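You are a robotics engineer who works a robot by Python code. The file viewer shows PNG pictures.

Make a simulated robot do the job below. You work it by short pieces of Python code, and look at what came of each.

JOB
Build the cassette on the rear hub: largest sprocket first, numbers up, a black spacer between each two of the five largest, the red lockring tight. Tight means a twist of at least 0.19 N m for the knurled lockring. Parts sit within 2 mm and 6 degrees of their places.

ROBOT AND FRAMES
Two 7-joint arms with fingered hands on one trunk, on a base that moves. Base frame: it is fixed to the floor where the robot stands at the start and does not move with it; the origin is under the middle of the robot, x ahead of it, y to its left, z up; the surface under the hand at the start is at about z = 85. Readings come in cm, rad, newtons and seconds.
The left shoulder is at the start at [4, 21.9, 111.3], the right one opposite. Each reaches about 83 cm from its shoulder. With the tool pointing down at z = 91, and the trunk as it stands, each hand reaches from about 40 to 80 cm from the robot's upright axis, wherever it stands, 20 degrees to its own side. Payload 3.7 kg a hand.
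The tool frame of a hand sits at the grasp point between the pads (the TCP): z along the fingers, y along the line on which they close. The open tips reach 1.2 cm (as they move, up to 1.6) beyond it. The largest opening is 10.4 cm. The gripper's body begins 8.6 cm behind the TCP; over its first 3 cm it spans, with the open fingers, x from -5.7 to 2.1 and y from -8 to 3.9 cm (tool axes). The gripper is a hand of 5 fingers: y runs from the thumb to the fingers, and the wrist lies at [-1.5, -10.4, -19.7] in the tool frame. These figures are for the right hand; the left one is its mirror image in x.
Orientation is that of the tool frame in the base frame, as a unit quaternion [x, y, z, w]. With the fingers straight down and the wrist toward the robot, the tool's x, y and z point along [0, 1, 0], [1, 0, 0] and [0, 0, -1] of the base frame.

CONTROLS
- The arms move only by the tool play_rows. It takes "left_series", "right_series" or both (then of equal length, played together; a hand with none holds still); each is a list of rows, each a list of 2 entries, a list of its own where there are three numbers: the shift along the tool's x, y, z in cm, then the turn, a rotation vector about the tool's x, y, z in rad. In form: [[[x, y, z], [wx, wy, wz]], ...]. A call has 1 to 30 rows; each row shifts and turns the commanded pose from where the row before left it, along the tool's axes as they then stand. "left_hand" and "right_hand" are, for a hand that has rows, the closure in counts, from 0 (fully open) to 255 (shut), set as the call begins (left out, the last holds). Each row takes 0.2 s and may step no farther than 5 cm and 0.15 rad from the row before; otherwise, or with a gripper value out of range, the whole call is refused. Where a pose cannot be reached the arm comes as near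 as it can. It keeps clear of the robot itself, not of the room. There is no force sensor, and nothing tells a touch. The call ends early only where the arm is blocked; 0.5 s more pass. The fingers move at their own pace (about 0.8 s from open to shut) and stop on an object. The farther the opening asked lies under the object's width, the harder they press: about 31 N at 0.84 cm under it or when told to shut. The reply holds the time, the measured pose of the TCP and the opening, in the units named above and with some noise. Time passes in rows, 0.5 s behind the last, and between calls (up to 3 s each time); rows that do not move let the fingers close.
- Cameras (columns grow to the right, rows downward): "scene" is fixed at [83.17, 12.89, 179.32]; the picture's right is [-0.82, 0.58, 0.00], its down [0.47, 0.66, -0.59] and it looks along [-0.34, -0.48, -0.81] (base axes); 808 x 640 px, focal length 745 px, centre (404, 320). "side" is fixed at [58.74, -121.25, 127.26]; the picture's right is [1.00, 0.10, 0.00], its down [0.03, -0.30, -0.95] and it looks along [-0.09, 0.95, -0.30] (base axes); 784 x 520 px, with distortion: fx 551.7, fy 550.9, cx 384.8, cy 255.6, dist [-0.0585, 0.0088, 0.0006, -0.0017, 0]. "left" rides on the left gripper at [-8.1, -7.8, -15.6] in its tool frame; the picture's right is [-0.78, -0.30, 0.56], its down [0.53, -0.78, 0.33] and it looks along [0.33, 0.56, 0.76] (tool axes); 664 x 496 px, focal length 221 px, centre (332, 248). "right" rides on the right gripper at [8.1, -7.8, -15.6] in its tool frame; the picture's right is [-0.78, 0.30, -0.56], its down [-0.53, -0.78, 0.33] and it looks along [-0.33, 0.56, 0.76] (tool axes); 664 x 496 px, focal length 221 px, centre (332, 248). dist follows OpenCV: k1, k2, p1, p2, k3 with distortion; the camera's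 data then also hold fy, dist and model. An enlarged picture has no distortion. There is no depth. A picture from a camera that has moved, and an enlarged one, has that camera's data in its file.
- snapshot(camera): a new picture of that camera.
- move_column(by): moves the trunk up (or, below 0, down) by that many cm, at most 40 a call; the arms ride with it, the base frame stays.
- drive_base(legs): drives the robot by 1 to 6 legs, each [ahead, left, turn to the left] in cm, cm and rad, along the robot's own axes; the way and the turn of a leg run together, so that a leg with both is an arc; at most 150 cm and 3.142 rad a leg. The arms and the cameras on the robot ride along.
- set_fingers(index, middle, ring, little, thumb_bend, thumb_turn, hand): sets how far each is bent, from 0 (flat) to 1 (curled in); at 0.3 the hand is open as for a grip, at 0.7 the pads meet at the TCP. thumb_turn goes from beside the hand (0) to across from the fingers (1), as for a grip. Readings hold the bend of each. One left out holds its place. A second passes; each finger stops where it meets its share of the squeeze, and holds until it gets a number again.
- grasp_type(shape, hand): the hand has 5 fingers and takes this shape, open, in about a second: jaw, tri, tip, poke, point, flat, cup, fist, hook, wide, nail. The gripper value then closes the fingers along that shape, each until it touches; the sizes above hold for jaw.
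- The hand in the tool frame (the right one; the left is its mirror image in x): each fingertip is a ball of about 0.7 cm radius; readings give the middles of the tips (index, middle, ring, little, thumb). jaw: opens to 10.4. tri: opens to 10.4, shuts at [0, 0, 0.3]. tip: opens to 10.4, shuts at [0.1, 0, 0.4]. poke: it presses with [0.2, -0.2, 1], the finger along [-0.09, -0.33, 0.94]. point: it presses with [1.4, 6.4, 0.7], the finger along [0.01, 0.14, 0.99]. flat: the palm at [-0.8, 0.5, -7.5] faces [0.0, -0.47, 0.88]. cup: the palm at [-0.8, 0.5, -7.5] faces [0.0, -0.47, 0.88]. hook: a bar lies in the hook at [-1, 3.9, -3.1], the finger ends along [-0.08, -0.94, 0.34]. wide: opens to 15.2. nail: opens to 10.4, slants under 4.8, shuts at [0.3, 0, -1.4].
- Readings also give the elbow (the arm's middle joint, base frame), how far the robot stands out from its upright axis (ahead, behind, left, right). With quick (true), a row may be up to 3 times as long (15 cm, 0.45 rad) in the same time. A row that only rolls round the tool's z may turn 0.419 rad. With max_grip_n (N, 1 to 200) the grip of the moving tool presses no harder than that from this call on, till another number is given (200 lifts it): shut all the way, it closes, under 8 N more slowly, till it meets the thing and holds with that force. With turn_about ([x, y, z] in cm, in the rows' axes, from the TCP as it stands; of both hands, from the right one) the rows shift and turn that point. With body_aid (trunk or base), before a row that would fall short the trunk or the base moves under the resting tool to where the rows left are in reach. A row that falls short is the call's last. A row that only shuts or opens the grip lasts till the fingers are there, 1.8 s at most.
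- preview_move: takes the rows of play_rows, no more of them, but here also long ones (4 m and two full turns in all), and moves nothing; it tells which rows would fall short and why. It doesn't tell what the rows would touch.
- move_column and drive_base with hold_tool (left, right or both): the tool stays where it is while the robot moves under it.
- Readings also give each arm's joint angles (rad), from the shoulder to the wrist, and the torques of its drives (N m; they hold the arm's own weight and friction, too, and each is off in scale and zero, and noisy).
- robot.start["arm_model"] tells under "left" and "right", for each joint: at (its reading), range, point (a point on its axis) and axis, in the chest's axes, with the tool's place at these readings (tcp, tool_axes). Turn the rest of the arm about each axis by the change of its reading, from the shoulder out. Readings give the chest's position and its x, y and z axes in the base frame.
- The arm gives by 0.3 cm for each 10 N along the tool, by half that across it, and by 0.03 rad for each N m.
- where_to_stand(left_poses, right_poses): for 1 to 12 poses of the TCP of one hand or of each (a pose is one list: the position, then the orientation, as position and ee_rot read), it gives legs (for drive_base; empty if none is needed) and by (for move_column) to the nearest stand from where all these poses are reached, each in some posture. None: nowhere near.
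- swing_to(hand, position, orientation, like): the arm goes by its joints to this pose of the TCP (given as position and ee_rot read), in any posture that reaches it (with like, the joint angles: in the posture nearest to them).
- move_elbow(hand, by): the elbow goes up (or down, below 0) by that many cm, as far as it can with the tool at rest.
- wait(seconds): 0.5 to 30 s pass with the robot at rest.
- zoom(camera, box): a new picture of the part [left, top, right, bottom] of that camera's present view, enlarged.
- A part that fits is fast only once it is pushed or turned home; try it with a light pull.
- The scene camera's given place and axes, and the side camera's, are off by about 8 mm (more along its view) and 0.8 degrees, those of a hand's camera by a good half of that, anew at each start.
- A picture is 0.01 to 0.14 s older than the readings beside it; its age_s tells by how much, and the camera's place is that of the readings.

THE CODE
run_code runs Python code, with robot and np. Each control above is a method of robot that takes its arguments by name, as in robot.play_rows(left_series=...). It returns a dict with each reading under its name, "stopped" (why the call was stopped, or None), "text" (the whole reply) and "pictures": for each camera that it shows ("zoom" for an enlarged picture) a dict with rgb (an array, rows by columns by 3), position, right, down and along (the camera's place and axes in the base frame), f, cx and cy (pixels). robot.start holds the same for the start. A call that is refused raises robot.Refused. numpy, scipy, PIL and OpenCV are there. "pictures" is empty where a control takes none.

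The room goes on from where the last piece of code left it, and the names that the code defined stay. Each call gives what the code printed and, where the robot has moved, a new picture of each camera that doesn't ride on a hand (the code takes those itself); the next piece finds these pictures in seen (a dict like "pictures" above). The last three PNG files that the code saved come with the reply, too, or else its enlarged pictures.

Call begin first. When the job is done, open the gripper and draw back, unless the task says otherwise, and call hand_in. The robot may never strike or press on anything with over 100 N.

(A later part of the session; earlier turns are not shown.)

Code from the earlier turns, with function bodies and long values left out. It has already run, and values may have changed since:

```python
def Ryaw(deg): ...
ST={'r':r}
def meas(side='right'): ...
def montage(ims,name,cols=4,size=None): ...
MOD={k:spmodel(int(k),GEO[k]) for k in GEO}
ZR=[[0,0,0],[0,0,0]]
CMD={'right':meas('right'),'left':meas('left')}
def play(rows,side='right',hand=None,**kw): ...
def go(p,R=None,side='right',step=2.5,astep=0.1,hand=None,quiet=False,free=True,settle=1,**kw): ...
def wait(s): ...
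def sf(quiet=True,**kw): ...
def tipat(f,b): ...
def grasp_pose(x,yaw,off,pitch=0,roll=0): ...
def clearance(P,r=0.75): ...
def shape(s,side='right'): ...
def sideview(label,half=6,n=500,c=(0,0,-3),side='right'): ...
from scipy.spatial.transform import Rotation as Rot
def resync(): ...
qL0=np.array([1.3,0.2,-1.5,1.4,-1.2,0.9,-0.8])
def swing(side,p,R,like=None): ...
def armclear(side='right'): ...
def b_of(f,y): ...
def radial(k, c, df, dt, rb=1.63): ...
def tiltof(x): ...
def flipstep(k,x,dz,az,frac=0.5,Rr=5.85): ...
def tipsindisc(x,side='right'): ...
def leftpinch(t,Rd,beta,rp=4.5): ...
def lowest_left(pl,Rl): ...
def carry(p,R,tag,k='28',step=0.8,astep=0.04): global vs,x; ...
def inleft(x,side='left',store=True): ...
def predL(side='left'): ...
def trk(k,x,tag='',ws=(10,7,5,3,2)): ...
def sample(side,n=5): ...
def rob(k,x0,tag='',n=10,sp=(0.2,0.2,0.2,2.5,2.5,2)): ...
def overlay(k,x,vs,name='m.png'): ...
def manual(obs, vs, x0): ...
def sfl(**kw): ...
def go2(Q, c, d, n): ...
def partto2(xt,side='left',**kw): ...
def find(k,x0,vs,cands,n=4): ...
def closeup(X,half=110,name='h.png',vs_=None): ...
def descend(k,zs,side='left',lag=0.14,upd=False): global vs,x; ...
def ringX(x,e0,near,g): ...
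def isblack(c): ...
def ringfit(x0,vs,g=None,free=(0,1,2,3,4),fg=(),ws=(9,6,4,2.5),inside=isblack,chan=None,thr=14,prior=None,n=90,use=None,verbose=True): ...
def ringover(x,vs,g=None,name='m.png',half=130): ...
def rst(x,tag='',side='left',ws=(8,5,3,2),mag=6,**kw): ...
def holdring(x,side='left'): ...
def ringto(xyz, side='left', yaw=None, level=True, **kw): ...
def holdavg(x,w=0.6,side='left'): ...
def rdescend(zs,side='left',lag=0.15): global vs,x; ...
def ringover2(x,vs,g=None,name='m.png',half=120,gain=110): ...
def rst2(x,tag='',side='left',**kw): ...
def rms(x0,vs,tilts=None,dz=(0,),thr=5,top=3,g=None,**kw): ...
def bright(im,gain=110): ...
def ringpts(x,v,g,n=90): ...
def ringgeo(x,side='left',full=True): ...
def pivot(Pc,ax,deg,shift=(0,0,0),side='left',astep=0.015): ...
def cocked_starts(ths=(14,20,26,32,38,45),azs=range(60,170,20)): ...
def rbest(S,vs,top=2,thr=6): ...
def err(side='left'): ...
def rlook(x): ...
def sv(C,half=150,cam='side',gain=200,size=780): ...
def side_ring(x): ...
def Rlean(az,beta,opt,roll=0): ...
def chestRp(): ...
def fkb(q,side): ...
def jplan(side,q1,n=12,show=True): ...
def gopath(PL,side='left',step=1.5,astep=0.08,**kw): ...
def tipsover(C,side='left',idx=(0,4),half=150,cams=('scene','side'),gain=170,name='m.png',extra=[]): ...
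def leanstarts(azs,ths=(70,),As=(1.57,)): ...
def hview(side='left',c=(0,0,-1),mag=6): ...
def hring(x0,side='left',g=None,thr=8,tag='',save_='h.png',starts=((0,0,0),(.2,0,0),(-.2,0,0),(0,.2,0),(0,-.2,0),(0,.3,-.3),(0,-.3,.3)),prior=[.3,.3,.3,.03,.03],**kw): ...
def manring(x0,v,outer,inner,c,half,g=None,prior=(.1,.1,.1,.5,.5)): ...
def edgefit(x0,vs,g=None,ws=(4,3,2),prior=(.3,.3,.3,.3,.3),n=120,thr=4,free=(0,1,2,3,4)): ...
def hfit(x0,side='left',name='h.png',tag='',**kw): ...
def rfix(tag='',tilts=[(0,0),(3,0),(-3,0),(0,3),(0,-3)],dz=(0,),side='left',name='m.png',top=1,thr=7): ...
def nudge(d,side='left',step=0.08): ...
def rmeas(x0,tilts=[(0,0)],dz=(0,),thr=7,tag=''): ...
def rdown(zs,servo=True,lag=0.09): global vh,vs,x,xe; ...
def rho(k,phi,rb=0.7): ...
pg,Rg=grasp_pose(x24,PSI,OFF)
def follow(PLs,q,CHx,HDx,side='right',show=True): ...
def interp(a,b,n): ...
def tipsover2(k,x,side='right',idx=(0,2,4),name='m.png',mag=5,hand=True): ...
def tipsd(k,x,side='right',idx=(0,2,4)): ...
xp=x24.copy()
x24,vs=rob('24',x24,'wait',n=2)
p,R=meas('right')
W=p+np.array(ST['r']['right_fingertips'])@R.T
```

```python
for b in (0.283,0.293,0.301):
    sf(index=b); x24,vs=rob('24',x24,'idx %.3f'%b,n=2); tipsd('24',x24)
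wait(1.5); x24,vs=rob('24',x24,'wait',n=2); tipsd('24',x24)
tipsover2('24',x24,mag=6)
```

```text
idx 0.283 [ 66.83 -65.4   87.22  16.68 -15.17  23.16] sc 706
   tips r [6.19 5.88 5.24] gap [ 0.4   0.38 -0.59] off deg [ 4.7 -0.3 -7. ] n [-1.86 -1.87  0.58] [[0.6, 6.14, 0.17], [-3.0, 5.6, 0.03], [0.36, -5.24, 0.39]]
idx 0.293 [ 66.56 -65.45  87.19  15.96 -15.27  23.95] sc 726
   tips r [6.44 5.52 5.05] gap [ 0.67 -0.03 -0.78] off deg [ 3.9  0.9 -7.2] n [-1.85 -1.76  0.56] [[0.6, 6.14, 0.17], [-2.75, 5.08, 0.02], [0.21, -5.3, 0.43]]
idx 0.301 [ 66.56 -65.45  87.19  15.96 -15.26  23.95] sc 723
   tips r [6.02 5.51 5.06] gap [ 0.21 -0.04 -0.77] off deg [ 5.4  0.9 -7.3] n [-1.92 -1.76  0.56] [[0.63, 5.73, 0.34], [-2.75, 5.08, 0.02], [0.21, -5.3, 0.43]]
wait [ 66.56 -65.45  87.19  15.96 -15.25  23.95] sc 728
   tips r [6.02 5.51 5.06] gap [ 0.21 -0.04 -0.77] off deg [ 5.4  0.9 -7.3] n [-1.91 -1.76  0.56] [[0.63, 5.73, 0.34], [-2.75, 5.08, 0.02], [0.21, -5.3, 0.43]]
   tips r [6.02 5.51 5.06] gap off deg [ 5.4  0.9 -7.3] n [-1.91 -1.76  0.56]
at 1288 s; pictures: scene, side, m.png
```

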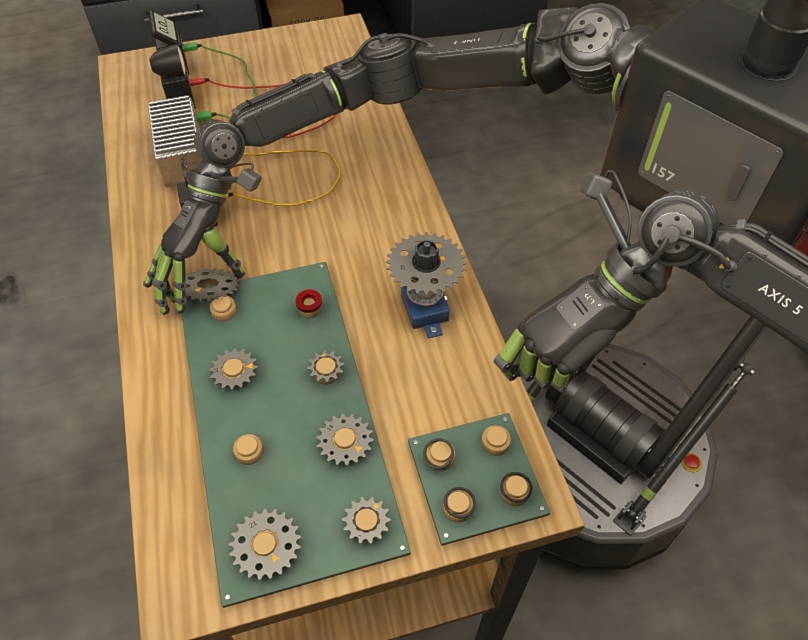

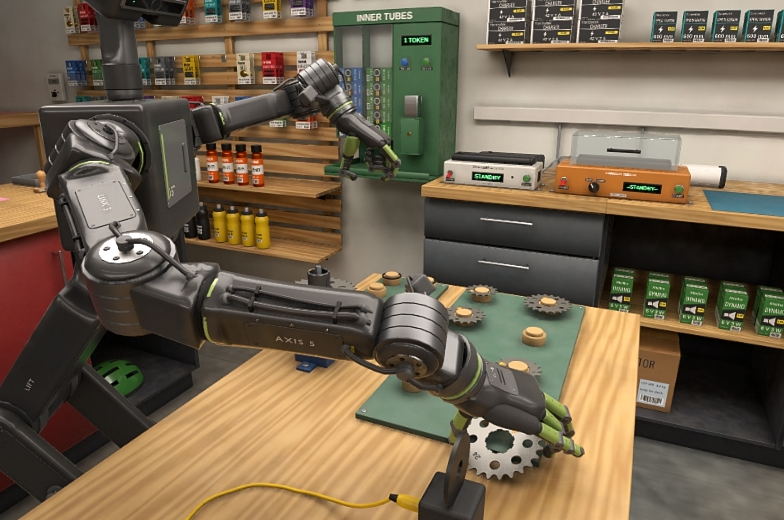

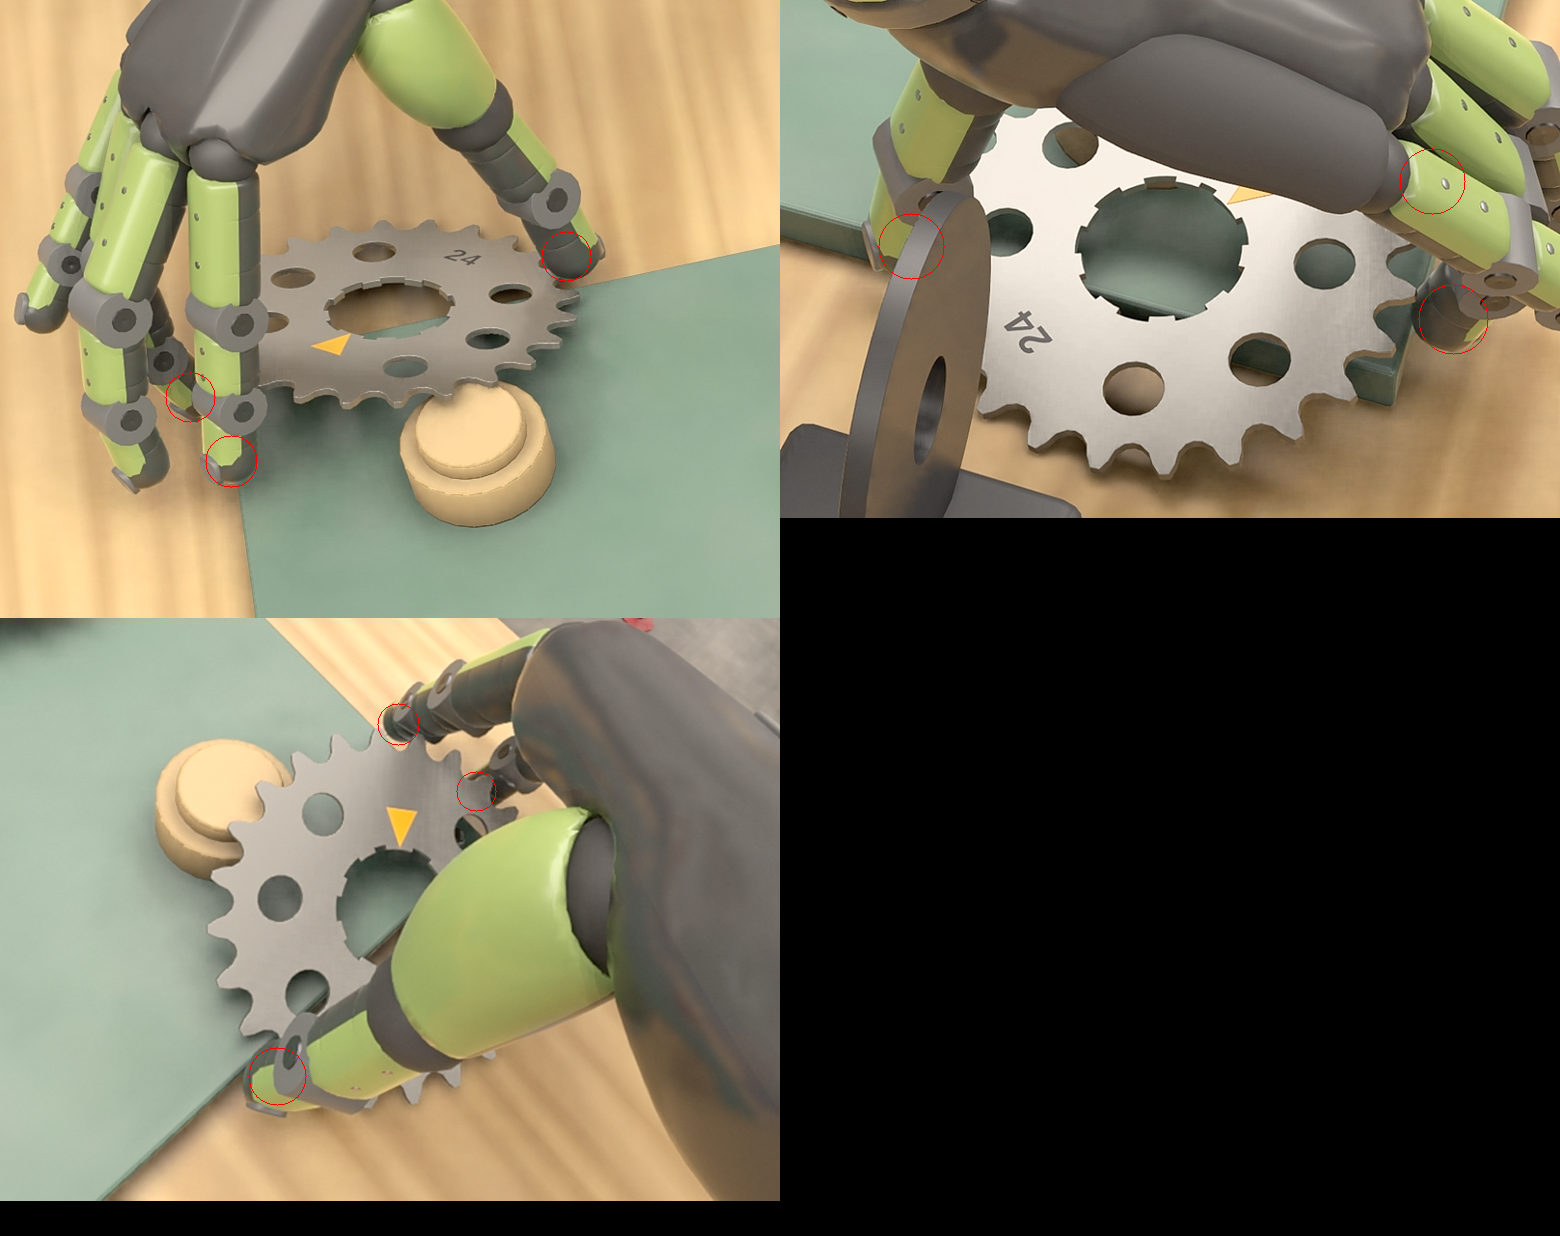

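```python
sf(index=0.25,ring=0.29,thumb_bend=0.25)
xp=x24.copy(); xp[4]=-1; xp[3]=19; xp[2]=86.93
go(CMD['right'][0]-3.5*Rg[:,2],side='right',step=0.5,quiet=True)
x24,vs=rob('24',xp,'rest',n=8); overlay('24',x24,vs,name='a.png')
go(np.array([64,-58,104]),Ryaw(5),side='right',step=2,quiet=True)
shape('tip','right'); ims=[]
for c in (0,30,50,70):
    play([ZR]*3,'right',c,max_grip_n=5); ims.append(bright(sideview('tip %d'%c,half=7.5,n=600,c=(0,0,-3),side='right'),170))
montage(ims,'m.png',cols=2)
P=np.array(MOD['24'][0]); rr=np.hypot(P[:,0],P[:,1]); H=P[(rr>2.2)&(rr<4.3)]; print(rr[(rr>2.2)&(rr<4.3)].min(),rr[(rr>2.2)&(rr<4.3)].max(),np.unique((np.degrees(np.arctan2(H[:,1],H[:,0]))/10).round())*10)
```

```text
rest [ 66.65 -65.42  86.92  18.57  -1.95  26.25] sc 967
tip 0 [[0.07, 5.85, 0.18], [-0.96, -0.44, -4.69], [-2.53, -0.84, -5.43], [-3.52, -0.74, -6.16], [-0.05, -5.87, 0.17]] [0.32, 0.93, 0.95, 0.96, 0.34, 0.97] 9.07
tip 30 [[0.0, 5.29, 0.41], [-0.96, -0.44, -4.69], [-2.53, -0.84, -5.43], [-3.52, -0.74, -6.16], [0.0, -5.35, 0.35]] [0.33, 0.93, 0.95, 0.96, 0.33, 0.97] 9.54
tip 50 [[-0.01, 4.73, 0.39], [-0.96, -0.44, -4.69], [-2.56, -0.64, -5.44], [-3.52, -0.74, -6.16], [-0.03, -4.88, 0.29]] [0.38, 0.93, 0.95, 0.96, 0.39, 0.99] 8.1
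tip 70 [[0.09, 4.46, 0.37], [-0.96, -0.44, -4.69], [-2.56, -0.64, -5.44], [-3.68, -0.89, -6.06], [0.0, -4.62, 0.27]] [0.41, 0.93, 0.95, 0.96, 0.4, 0.99] 7.82
2.684765030590291 3.8700832976202872 [-140. -130. -120. -100.  -90.  -80.  -70.  -50.  -40.  -30.   40.   50.   60.   80.   90.  100.  110.  130.  140.  150.]
at 1299 s; pictures: scene, side, a.png, m.png
```

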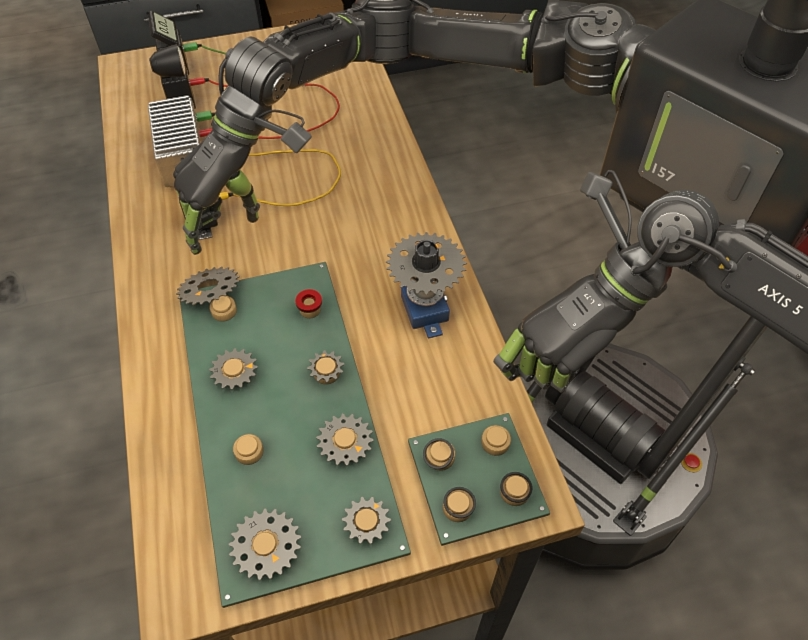

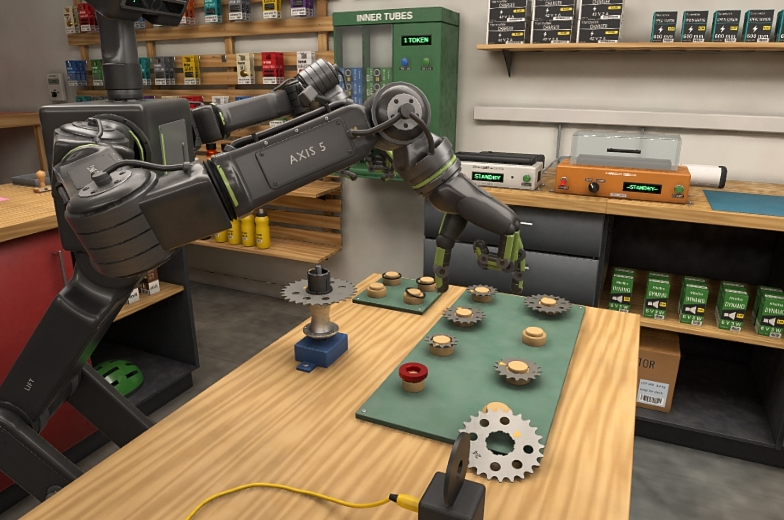

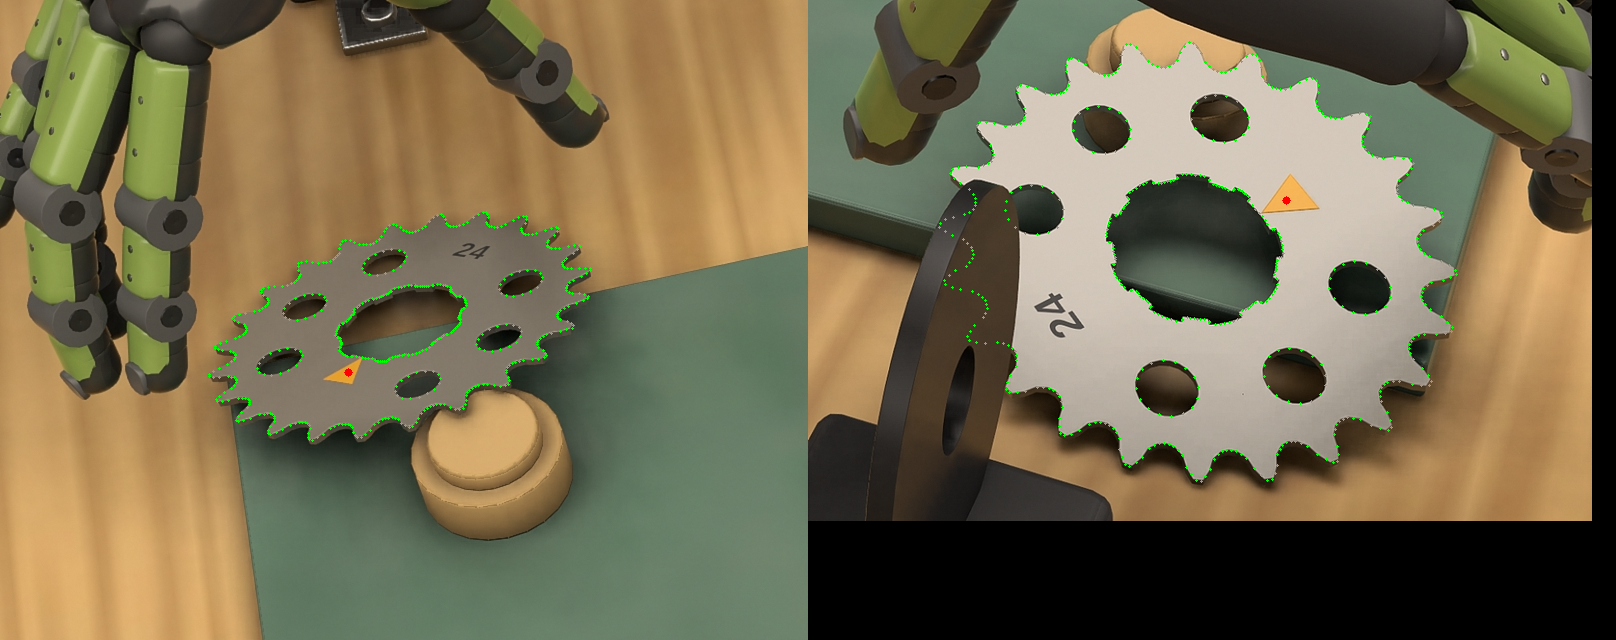

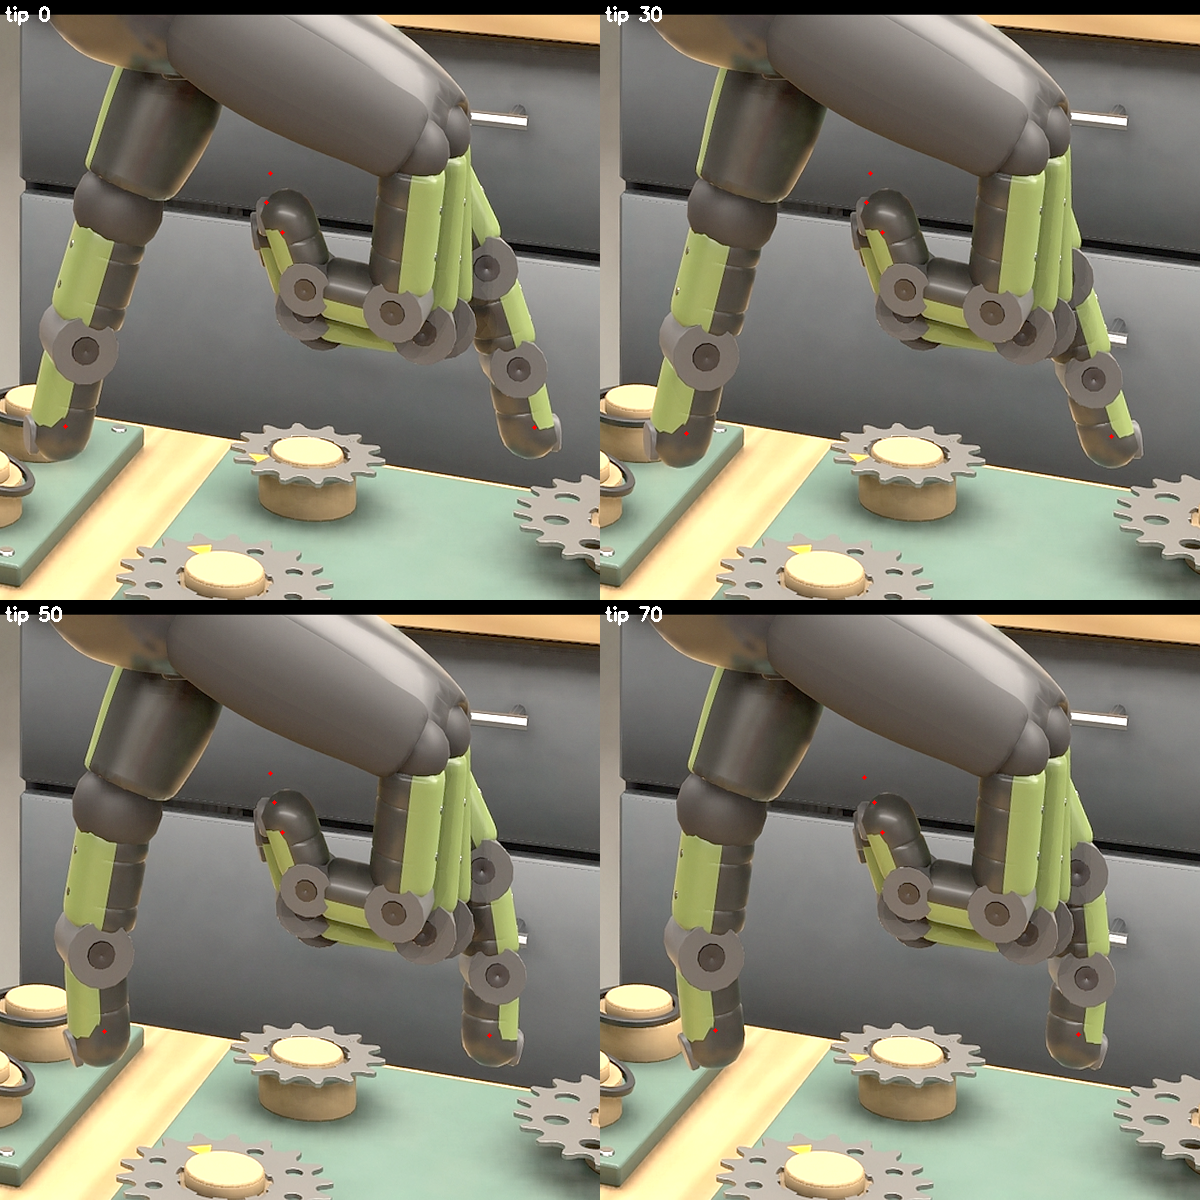

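```python
ims=[]
shape('wide','right')
for c in (70,100):
    play([ZR]*5,'right',c,max_grip_n=200); ims.append(bright(sideview('wide %d'%c,half=8,n=520,c=(0,0,-4),side='right'),170))
shape('cup','right')
for c in (60,120):
    play([ZR]*5,'right',c); ims.append(bright(sideview('cup %d'%c,half=8,n=520,c=(0,0,-4),side='right'),170))
shape('hook','right')
for c in (0,60):
    play([ZR]*5,'right',c); ims.append(bright(sideview('hook %d'%c,half=8,n=520,c=(0,0,-4),side='right'),170))
montage(ims,'m.png',cols=3)
print(qL0)
```

```text
wide 70 [[0.51, 6.18, 0.09], [-1.16, 6.2, 0.29], [-2.71, 6.18, -0.06], [-4.31, 6.01, -2.08], [0.01, -6.16, -0.01]] [0.3, 0.28, 0.28, 0.27, 0.38, 0.97] 11.24
wide 100 [[0.58, 4.93, 0.56], [-1.14, 5.46, 0.44], [-2.78, 5.37, 0.12], [-4.25, 5.27, -1.63], [-0.04, -5.38, 0.31]] [0.35, 0.34, 0.35, 0.35, 0.33, 0.97] 9.55
cup 60 [[1.79, 9.17, -2.06], [-0.91, 10.28, -1.56], [-3.67, 9.4, -2.05], [-6.25, 6.94, -3.04], [5.42, 4.0, -3.52]] [0.03, 0.01, 0.02, 0.08, 0.78, 0.25] 5.07
cup 120 [[1.74, 8.55, -1.33], [-0.93, 9.42, -0.76], [-3.59, 8.52, -1.3], [-6.04, 6.18, -2.32], [5.42, 4.0, -3.52]] [0.1, 0.08, 0.1, 0.17, 0.79, 0.25] 3.42
hook 0 [[0.96, 3.31, -1.75], [-1.01, 3.74, -1.03], [-2.79, 3.09, -1.49], [-4.63, 2.17, -2.97], [5.03, 4.92, -4.04]] [0.59, 0.52, 0.58, 0.68, 0.34, 0.14] 4.0
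hook 60 [[0.79, 2.15, -2.33], [-0.98, 2.29, -1.84], [-2.8, 1.76, -2.28], [-4.47, 1.19, -3.72], [4.91, 4.86, -4.32]] [0.73, 0.71, 0.72, 0.75, 0.75, 0.13] 3.07
[ 1.3  0.2 -1.5  1.4 -1.2  0.9 -0.8]
at 1313 s; pictures: scene, side, m.png
```

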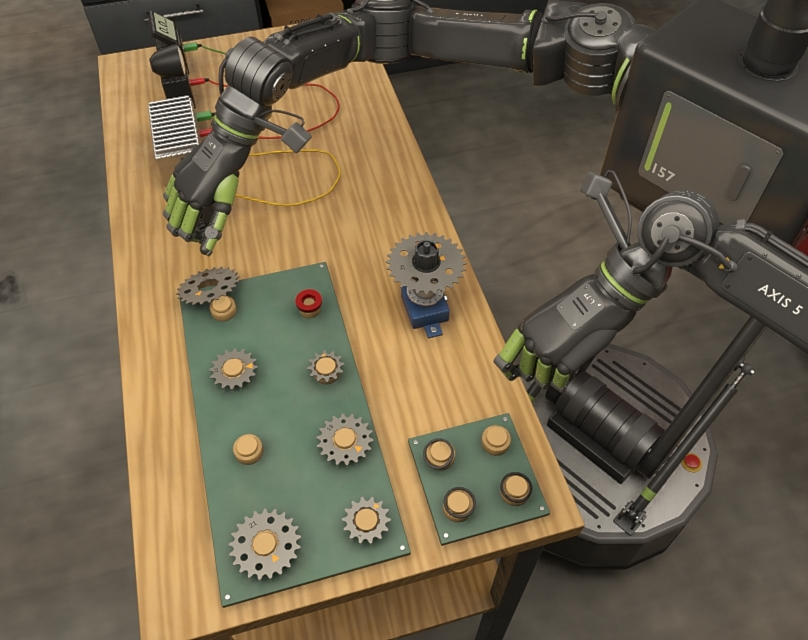

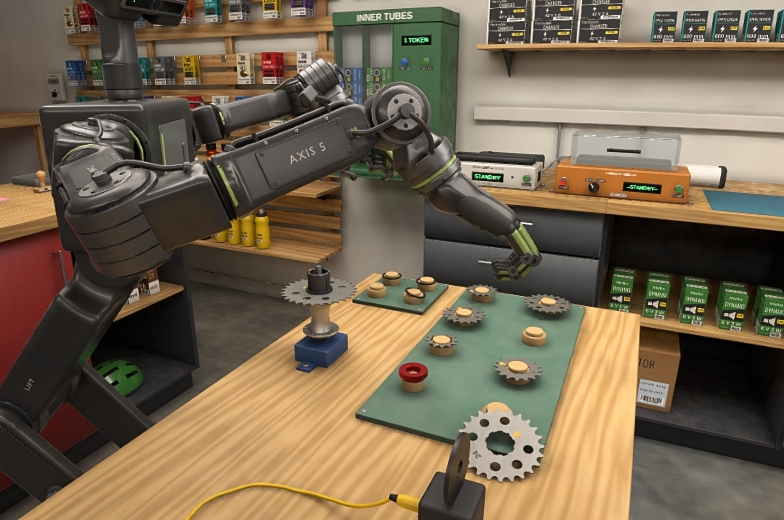

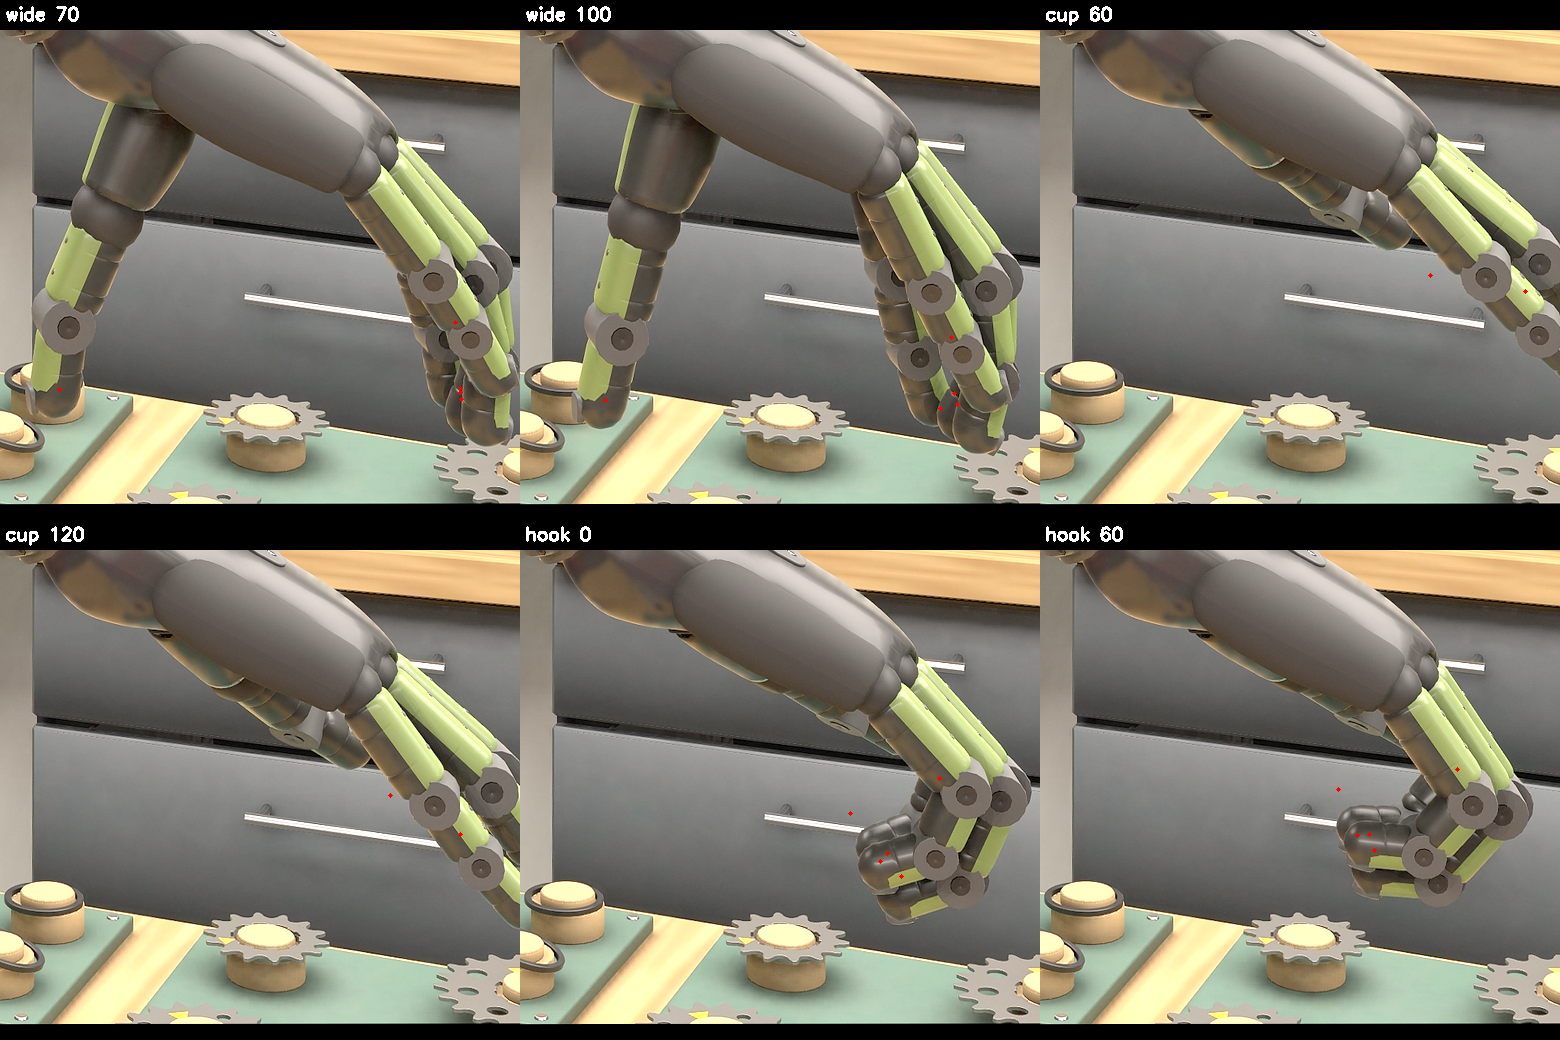

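```python
shape('jaw','right'); play([ZR]*2,'right',10,max_grip_n=200)
sf(index=0.17,middle=0.29,ring=0.17,little=0.05,thumb_bend=0.275,thumb_turn=1.0,quiet=False)
OFF=np.array([-0.55,0.0,-0.35]); PSI=x24[5]+7.5-45+5.7; print(PSI)
pg,Rg=grasp_pose(x24,PSI,OFF)
for f,b in (('middle',0.29),('middle',0.35),('thumb',0.275),('thumb',0.345),('ring',0.17),('index',0.17)):
    W=pg+Rg@tipat(f,b); print(f,b,np.round(W,2),'clear',round(clearance(W),2))
go(np.array([65,-62,97.]),Ryaw(-5),side='right',step=2,quiet=True)
go(pg-5*Rg[:,2],Rg,side='right',step=1.2,astep=0.08,quiet=True)
go(pg-1.8*Rg[:,2],Rg,side='right',step=0.7,quiet=True)
go(pg-0.6*Rg[:,2],Rg,side='right',step=0.3)
tipsd('24',x24,idx=(1,4)); tipsover2('24',x24,idx=(1,4),mag=6)
```

```text
sf {'index': 0.17, 'middle': 0.29, 'ring': 0.17, 'little': 0.05, 'thumb_bend': 0.275, 'thumb_turn': 1.0} 12.4 [[0.74, 7.65, -0.6], [-1.16, 6.18, 0.39], [-3.04, 7.7, -0.8], [-5.08, 7.23, -3.26], [0.02, -6.22, 0.15]] [0.17, 0.28, 0.17, 0.06, 0.22, 0.97] None
-5.550528873023491
middle 0.29 [ 72.68 -66.26  86.04] clear 0.24
middle 0.35 [ 71.93 -66.23  86.08] clear -0.15
thumb 0.275 [ 60.62 -64.12  86.7 ] clear 0.11
thumb 0.345 [ 61.38 -64.15  86.49] clear -0.19
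ring 0.17 [ 74.13 -68.58  86.52] clear 0.72
index 0.17 [ 74.4  -64.92  87.68] clear 1.88
go right [ 66.691 -64.978  87.33 ] yaw -5.6 err [-0.05  0.06 -0.07] [0.18 0.29 0.09] q [ 0.96  1.11 -0.97  1.06  1.55 -0.8   0.17]
   tips r [6.15 6.31] gap [0.66 0.82] off deg [0.3 0.2] n [-0.17  0.14] [[-1.16, 6.18, 0.39], [0.02, -6.22, 0.15]]
   tips r [6.15 6.31] gap off deg [0.3 0.2] n [-0.17  0.14]
at 1323 s; pictures: scene, side, m.png
```

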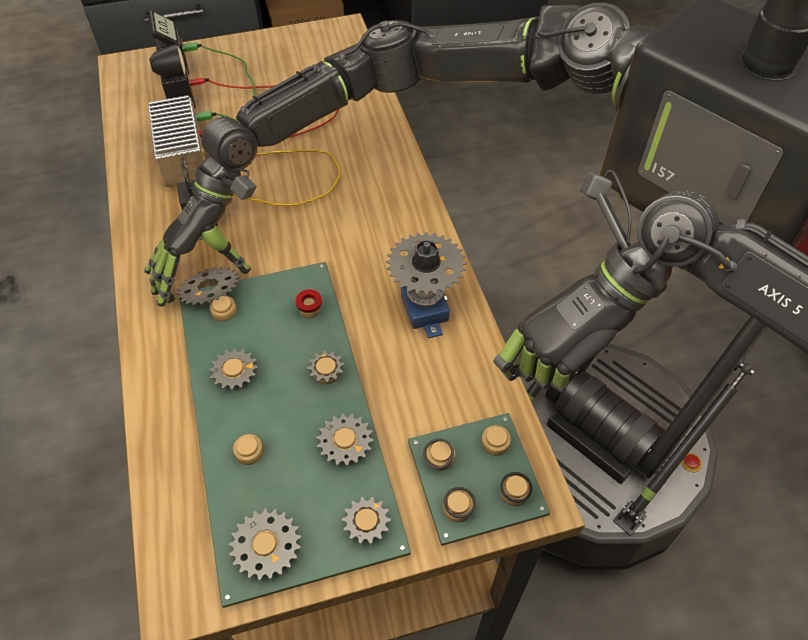

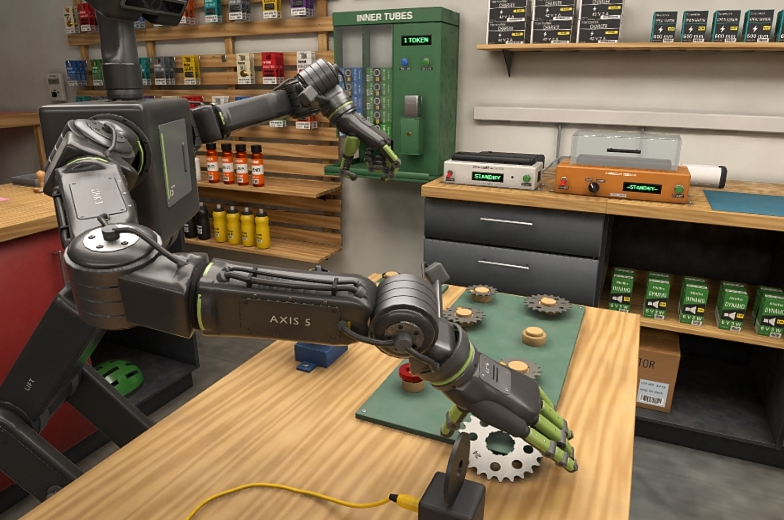

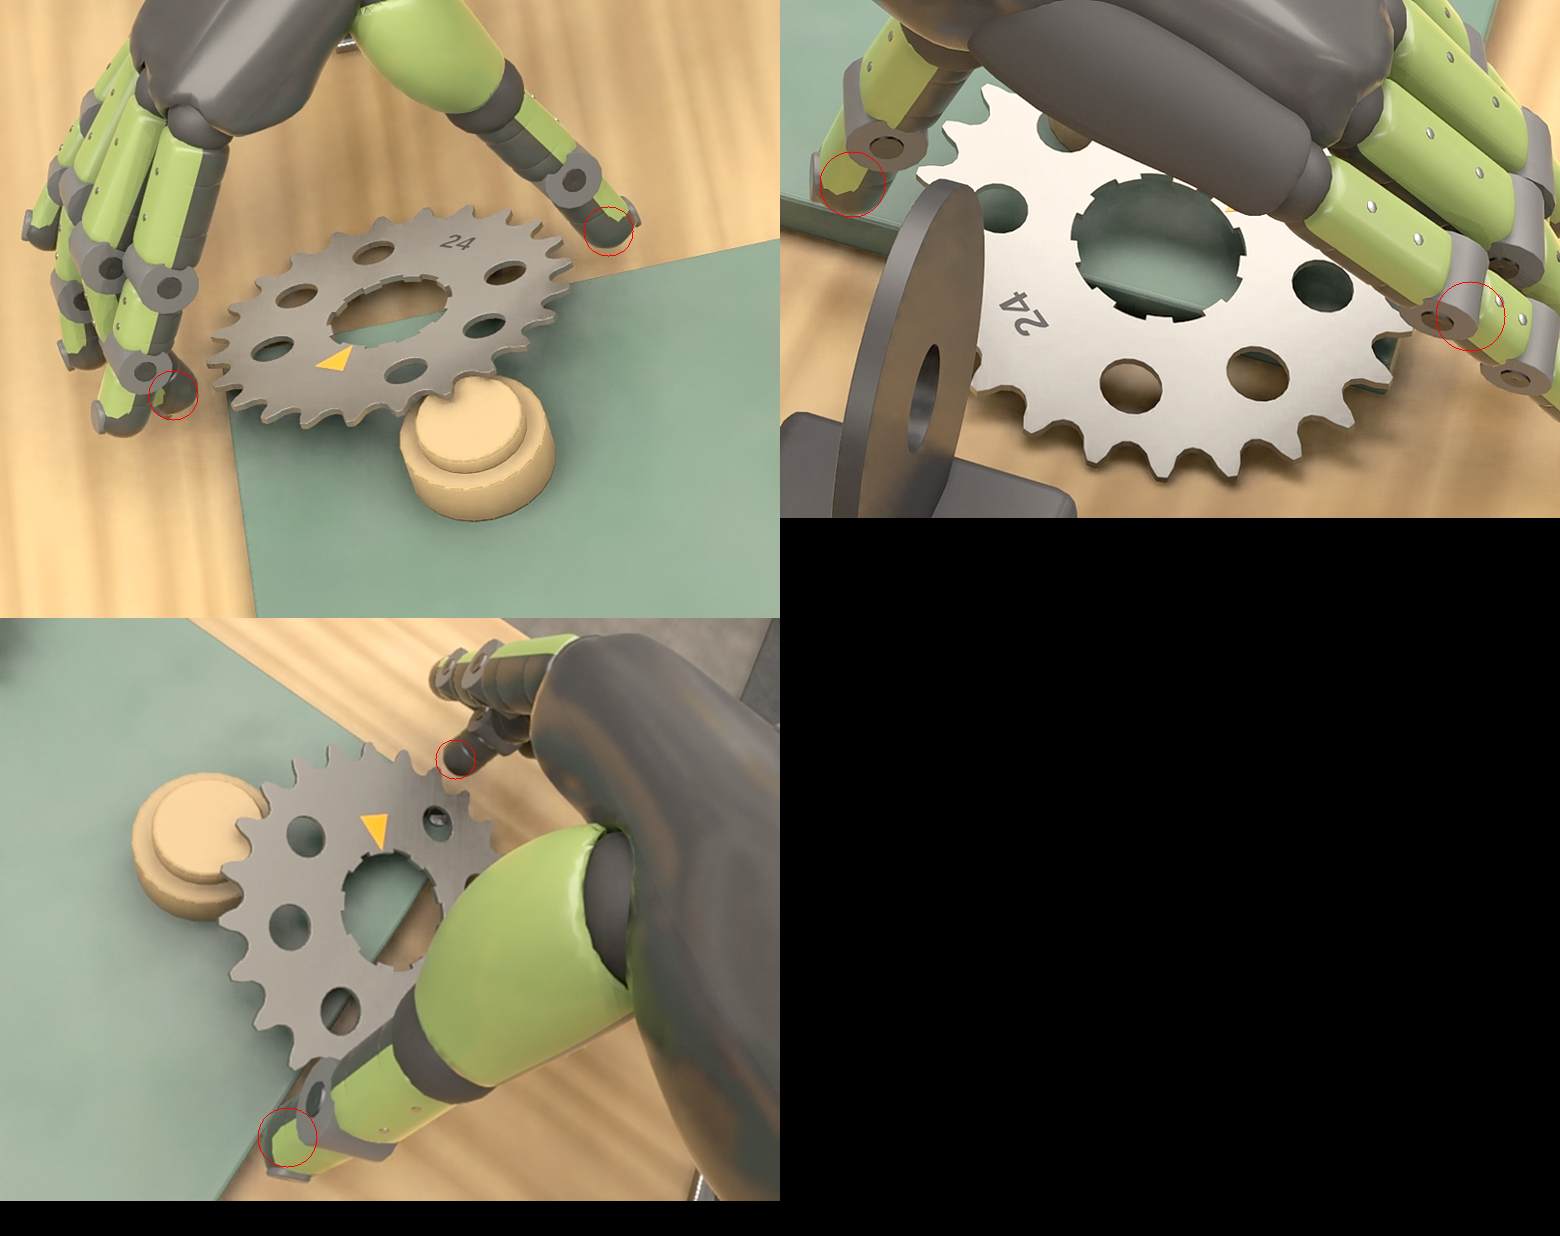

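```python
p,R=CMD['right']; R2=R@Rot.from_euler('x',-0.9,degrees=True).as_matrix()
print((R2@np.array([0,-5.5,0]))[2]-(R@np.array([0,-5.5,0]))[2])
go(p+0.2*R[:,2]+0.05*R[:,1],R2,side='right',step=0.1,quiet=True,free=False)
sf(middle=0.325,thumb_bend=0.32)
x24,vs=rob('24',x24,'',n=2); tipsd('24',x24,idx=(1,4))
p,R=meas('right'); W=p+np.array(ST['r']['right_fingertips'])@R.T; print(np.round(W,2),[round(clearance(w),2) for w in W])
tipsover2('24',x24,idx=(1,4),mag=6)
```

```text
-0.08182034858171011
 [ 66.61 -65.43  86.91  18.51  -2.28  26.17] sc 788
   tips r [5.61 5.89] gap [0.12 0.38] off deg [-0.2  0.5] n [-0.18 -0.09] [[-1.09, 5.7, 0.37], [0.0, -5.74, 0.2]]
[[ 74.18 -65.23  88.06]
 [ 72.11 -66.44  86.52]
 [ 73.86 -68.86  87.02]
 [ 73.19 -71.68  88.74]
 [ 60.83 -64.28  86.87]] [np.float64(2.26), np.float64(0.22), np.float64(1.22), np.float64(2.94), np.float64(0.3)]
   tips r [5.61 5.89] gap off deg [-0.2  0.5] n [-0.18 -0.09]
at 1325 s; pictures: scene, side, m.png
```

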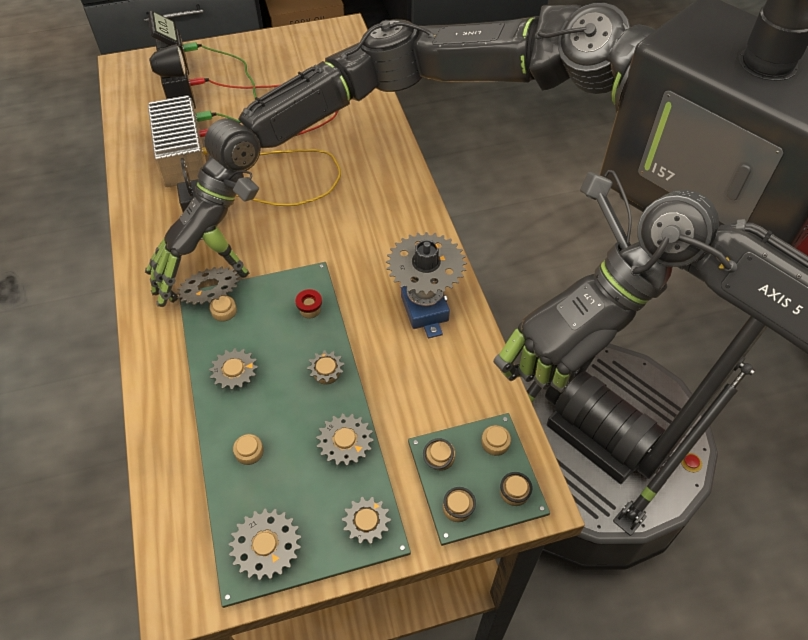

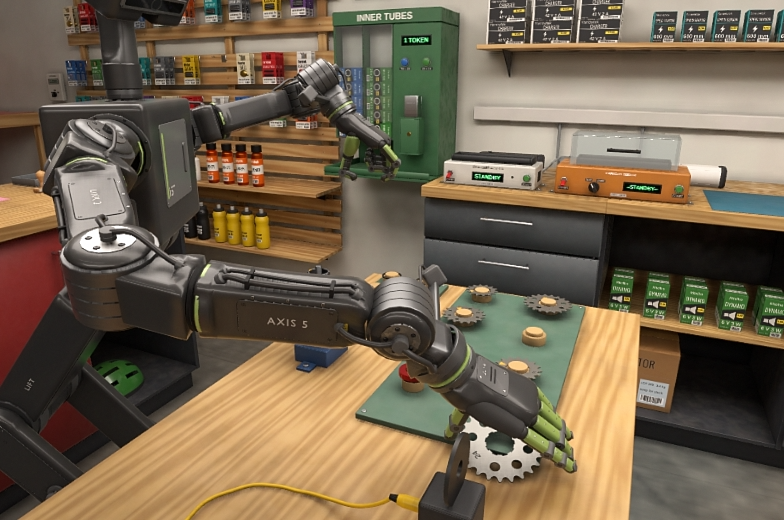

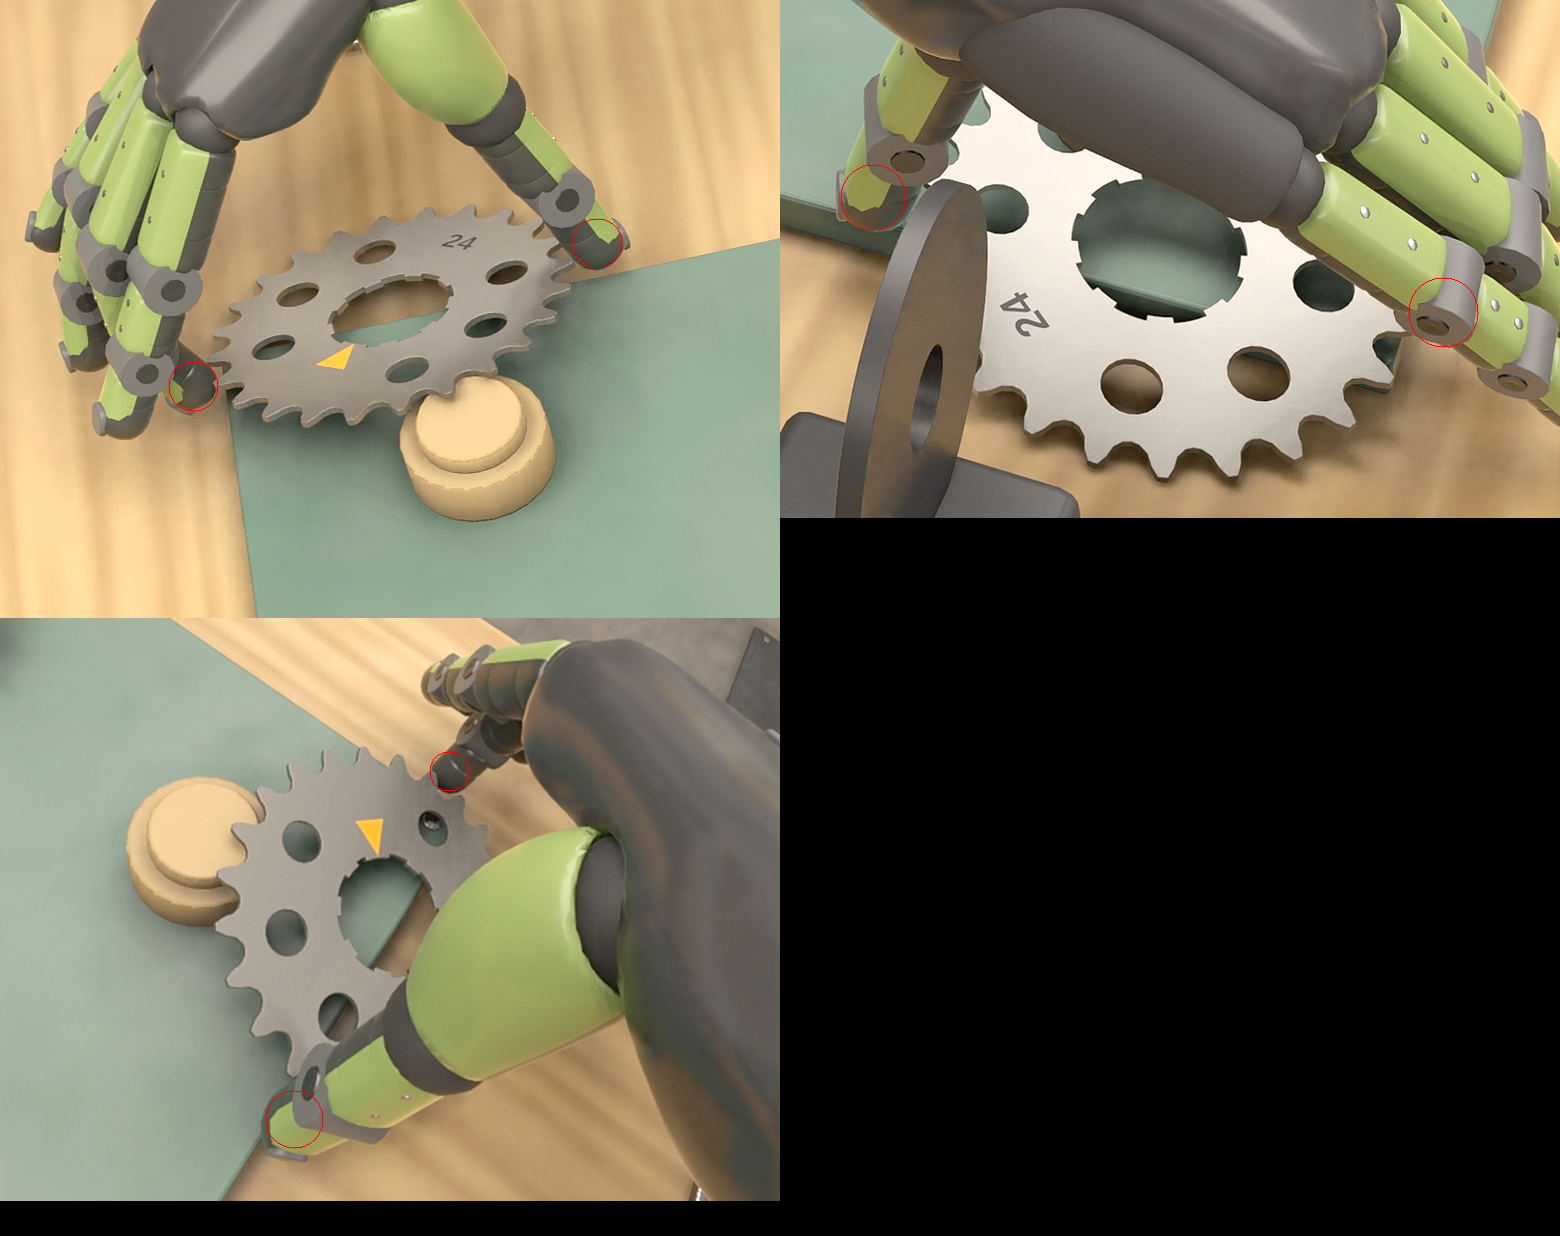

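```python
R=CMD['right'][1]; nudge(0.14*R[:,1]+0.12*R[:,2],side='right')
tipsd('24',x24,idx=(1,4))
sf(middle=0.345,thumb_bend=0.341)
x24,vs=rob('24',x24,'closed',n=2); tipsd('24',x24,idx=(1,4))
wait(1.5); x24,vs=rob('24',x24,'wait',n=2); tipsd('24',x24,idx=(1,4))
nudge([0,0,0.35],side='right',step=0.1); xp=x24.copy(); xp[2]+=0.2
x24,vs=rob('24',xp,'lift',n=3); tipsd('24',x24,idx=(1,4))
tipsover2('24',x24,idx=(1,4),mag=6)
```

```text
tips r [5.87 5.55] gap [ 0.32 -0.02] off deg [-0.9  1.2] n [-0.2  -0.13] [[-1.09, 5.7, 0.37], [0.0, -5.66, 0.22]]
closed [ 66.6  -65.73  86.89  17.71  -4.76  22.1 ] sc 741
   tips r [5.6  5.73] gap [-0.22  0.11] off deg [6.  1.6] n [-0.51  0.06] [[-1.05, 5.5, 0.36], [0.04, -5.78, 0.21]]
wait [ 66.66 -65.81  86.9   17.38  -6.66  22.71] sc 763
   tips r [5.55 5.64] gap [-0.26  0.11] off deg [5.4 0.6] n [-0.69  0.23] [[-1.09, 5.54, 0.31], [-0.05, -5.63, 0.18]]
lift [ 66.56 -65.88  86.95  16.59  -9.52  23.56] sc 788
   tips r [5.55 5.34] gap [-0.27 -0.43] off deg [ 6.1 -4.1] n [-0.88  0.6 ] [[-1.14, 5.36, 0.46], [-0.01, -5.53, 0.3]]
   tips r [5.55 5.34] gap off deg [ 6.1 -4.1] n [-0.88  0.6 ]
at 1331 s; pictures: scene, side, m.png
```

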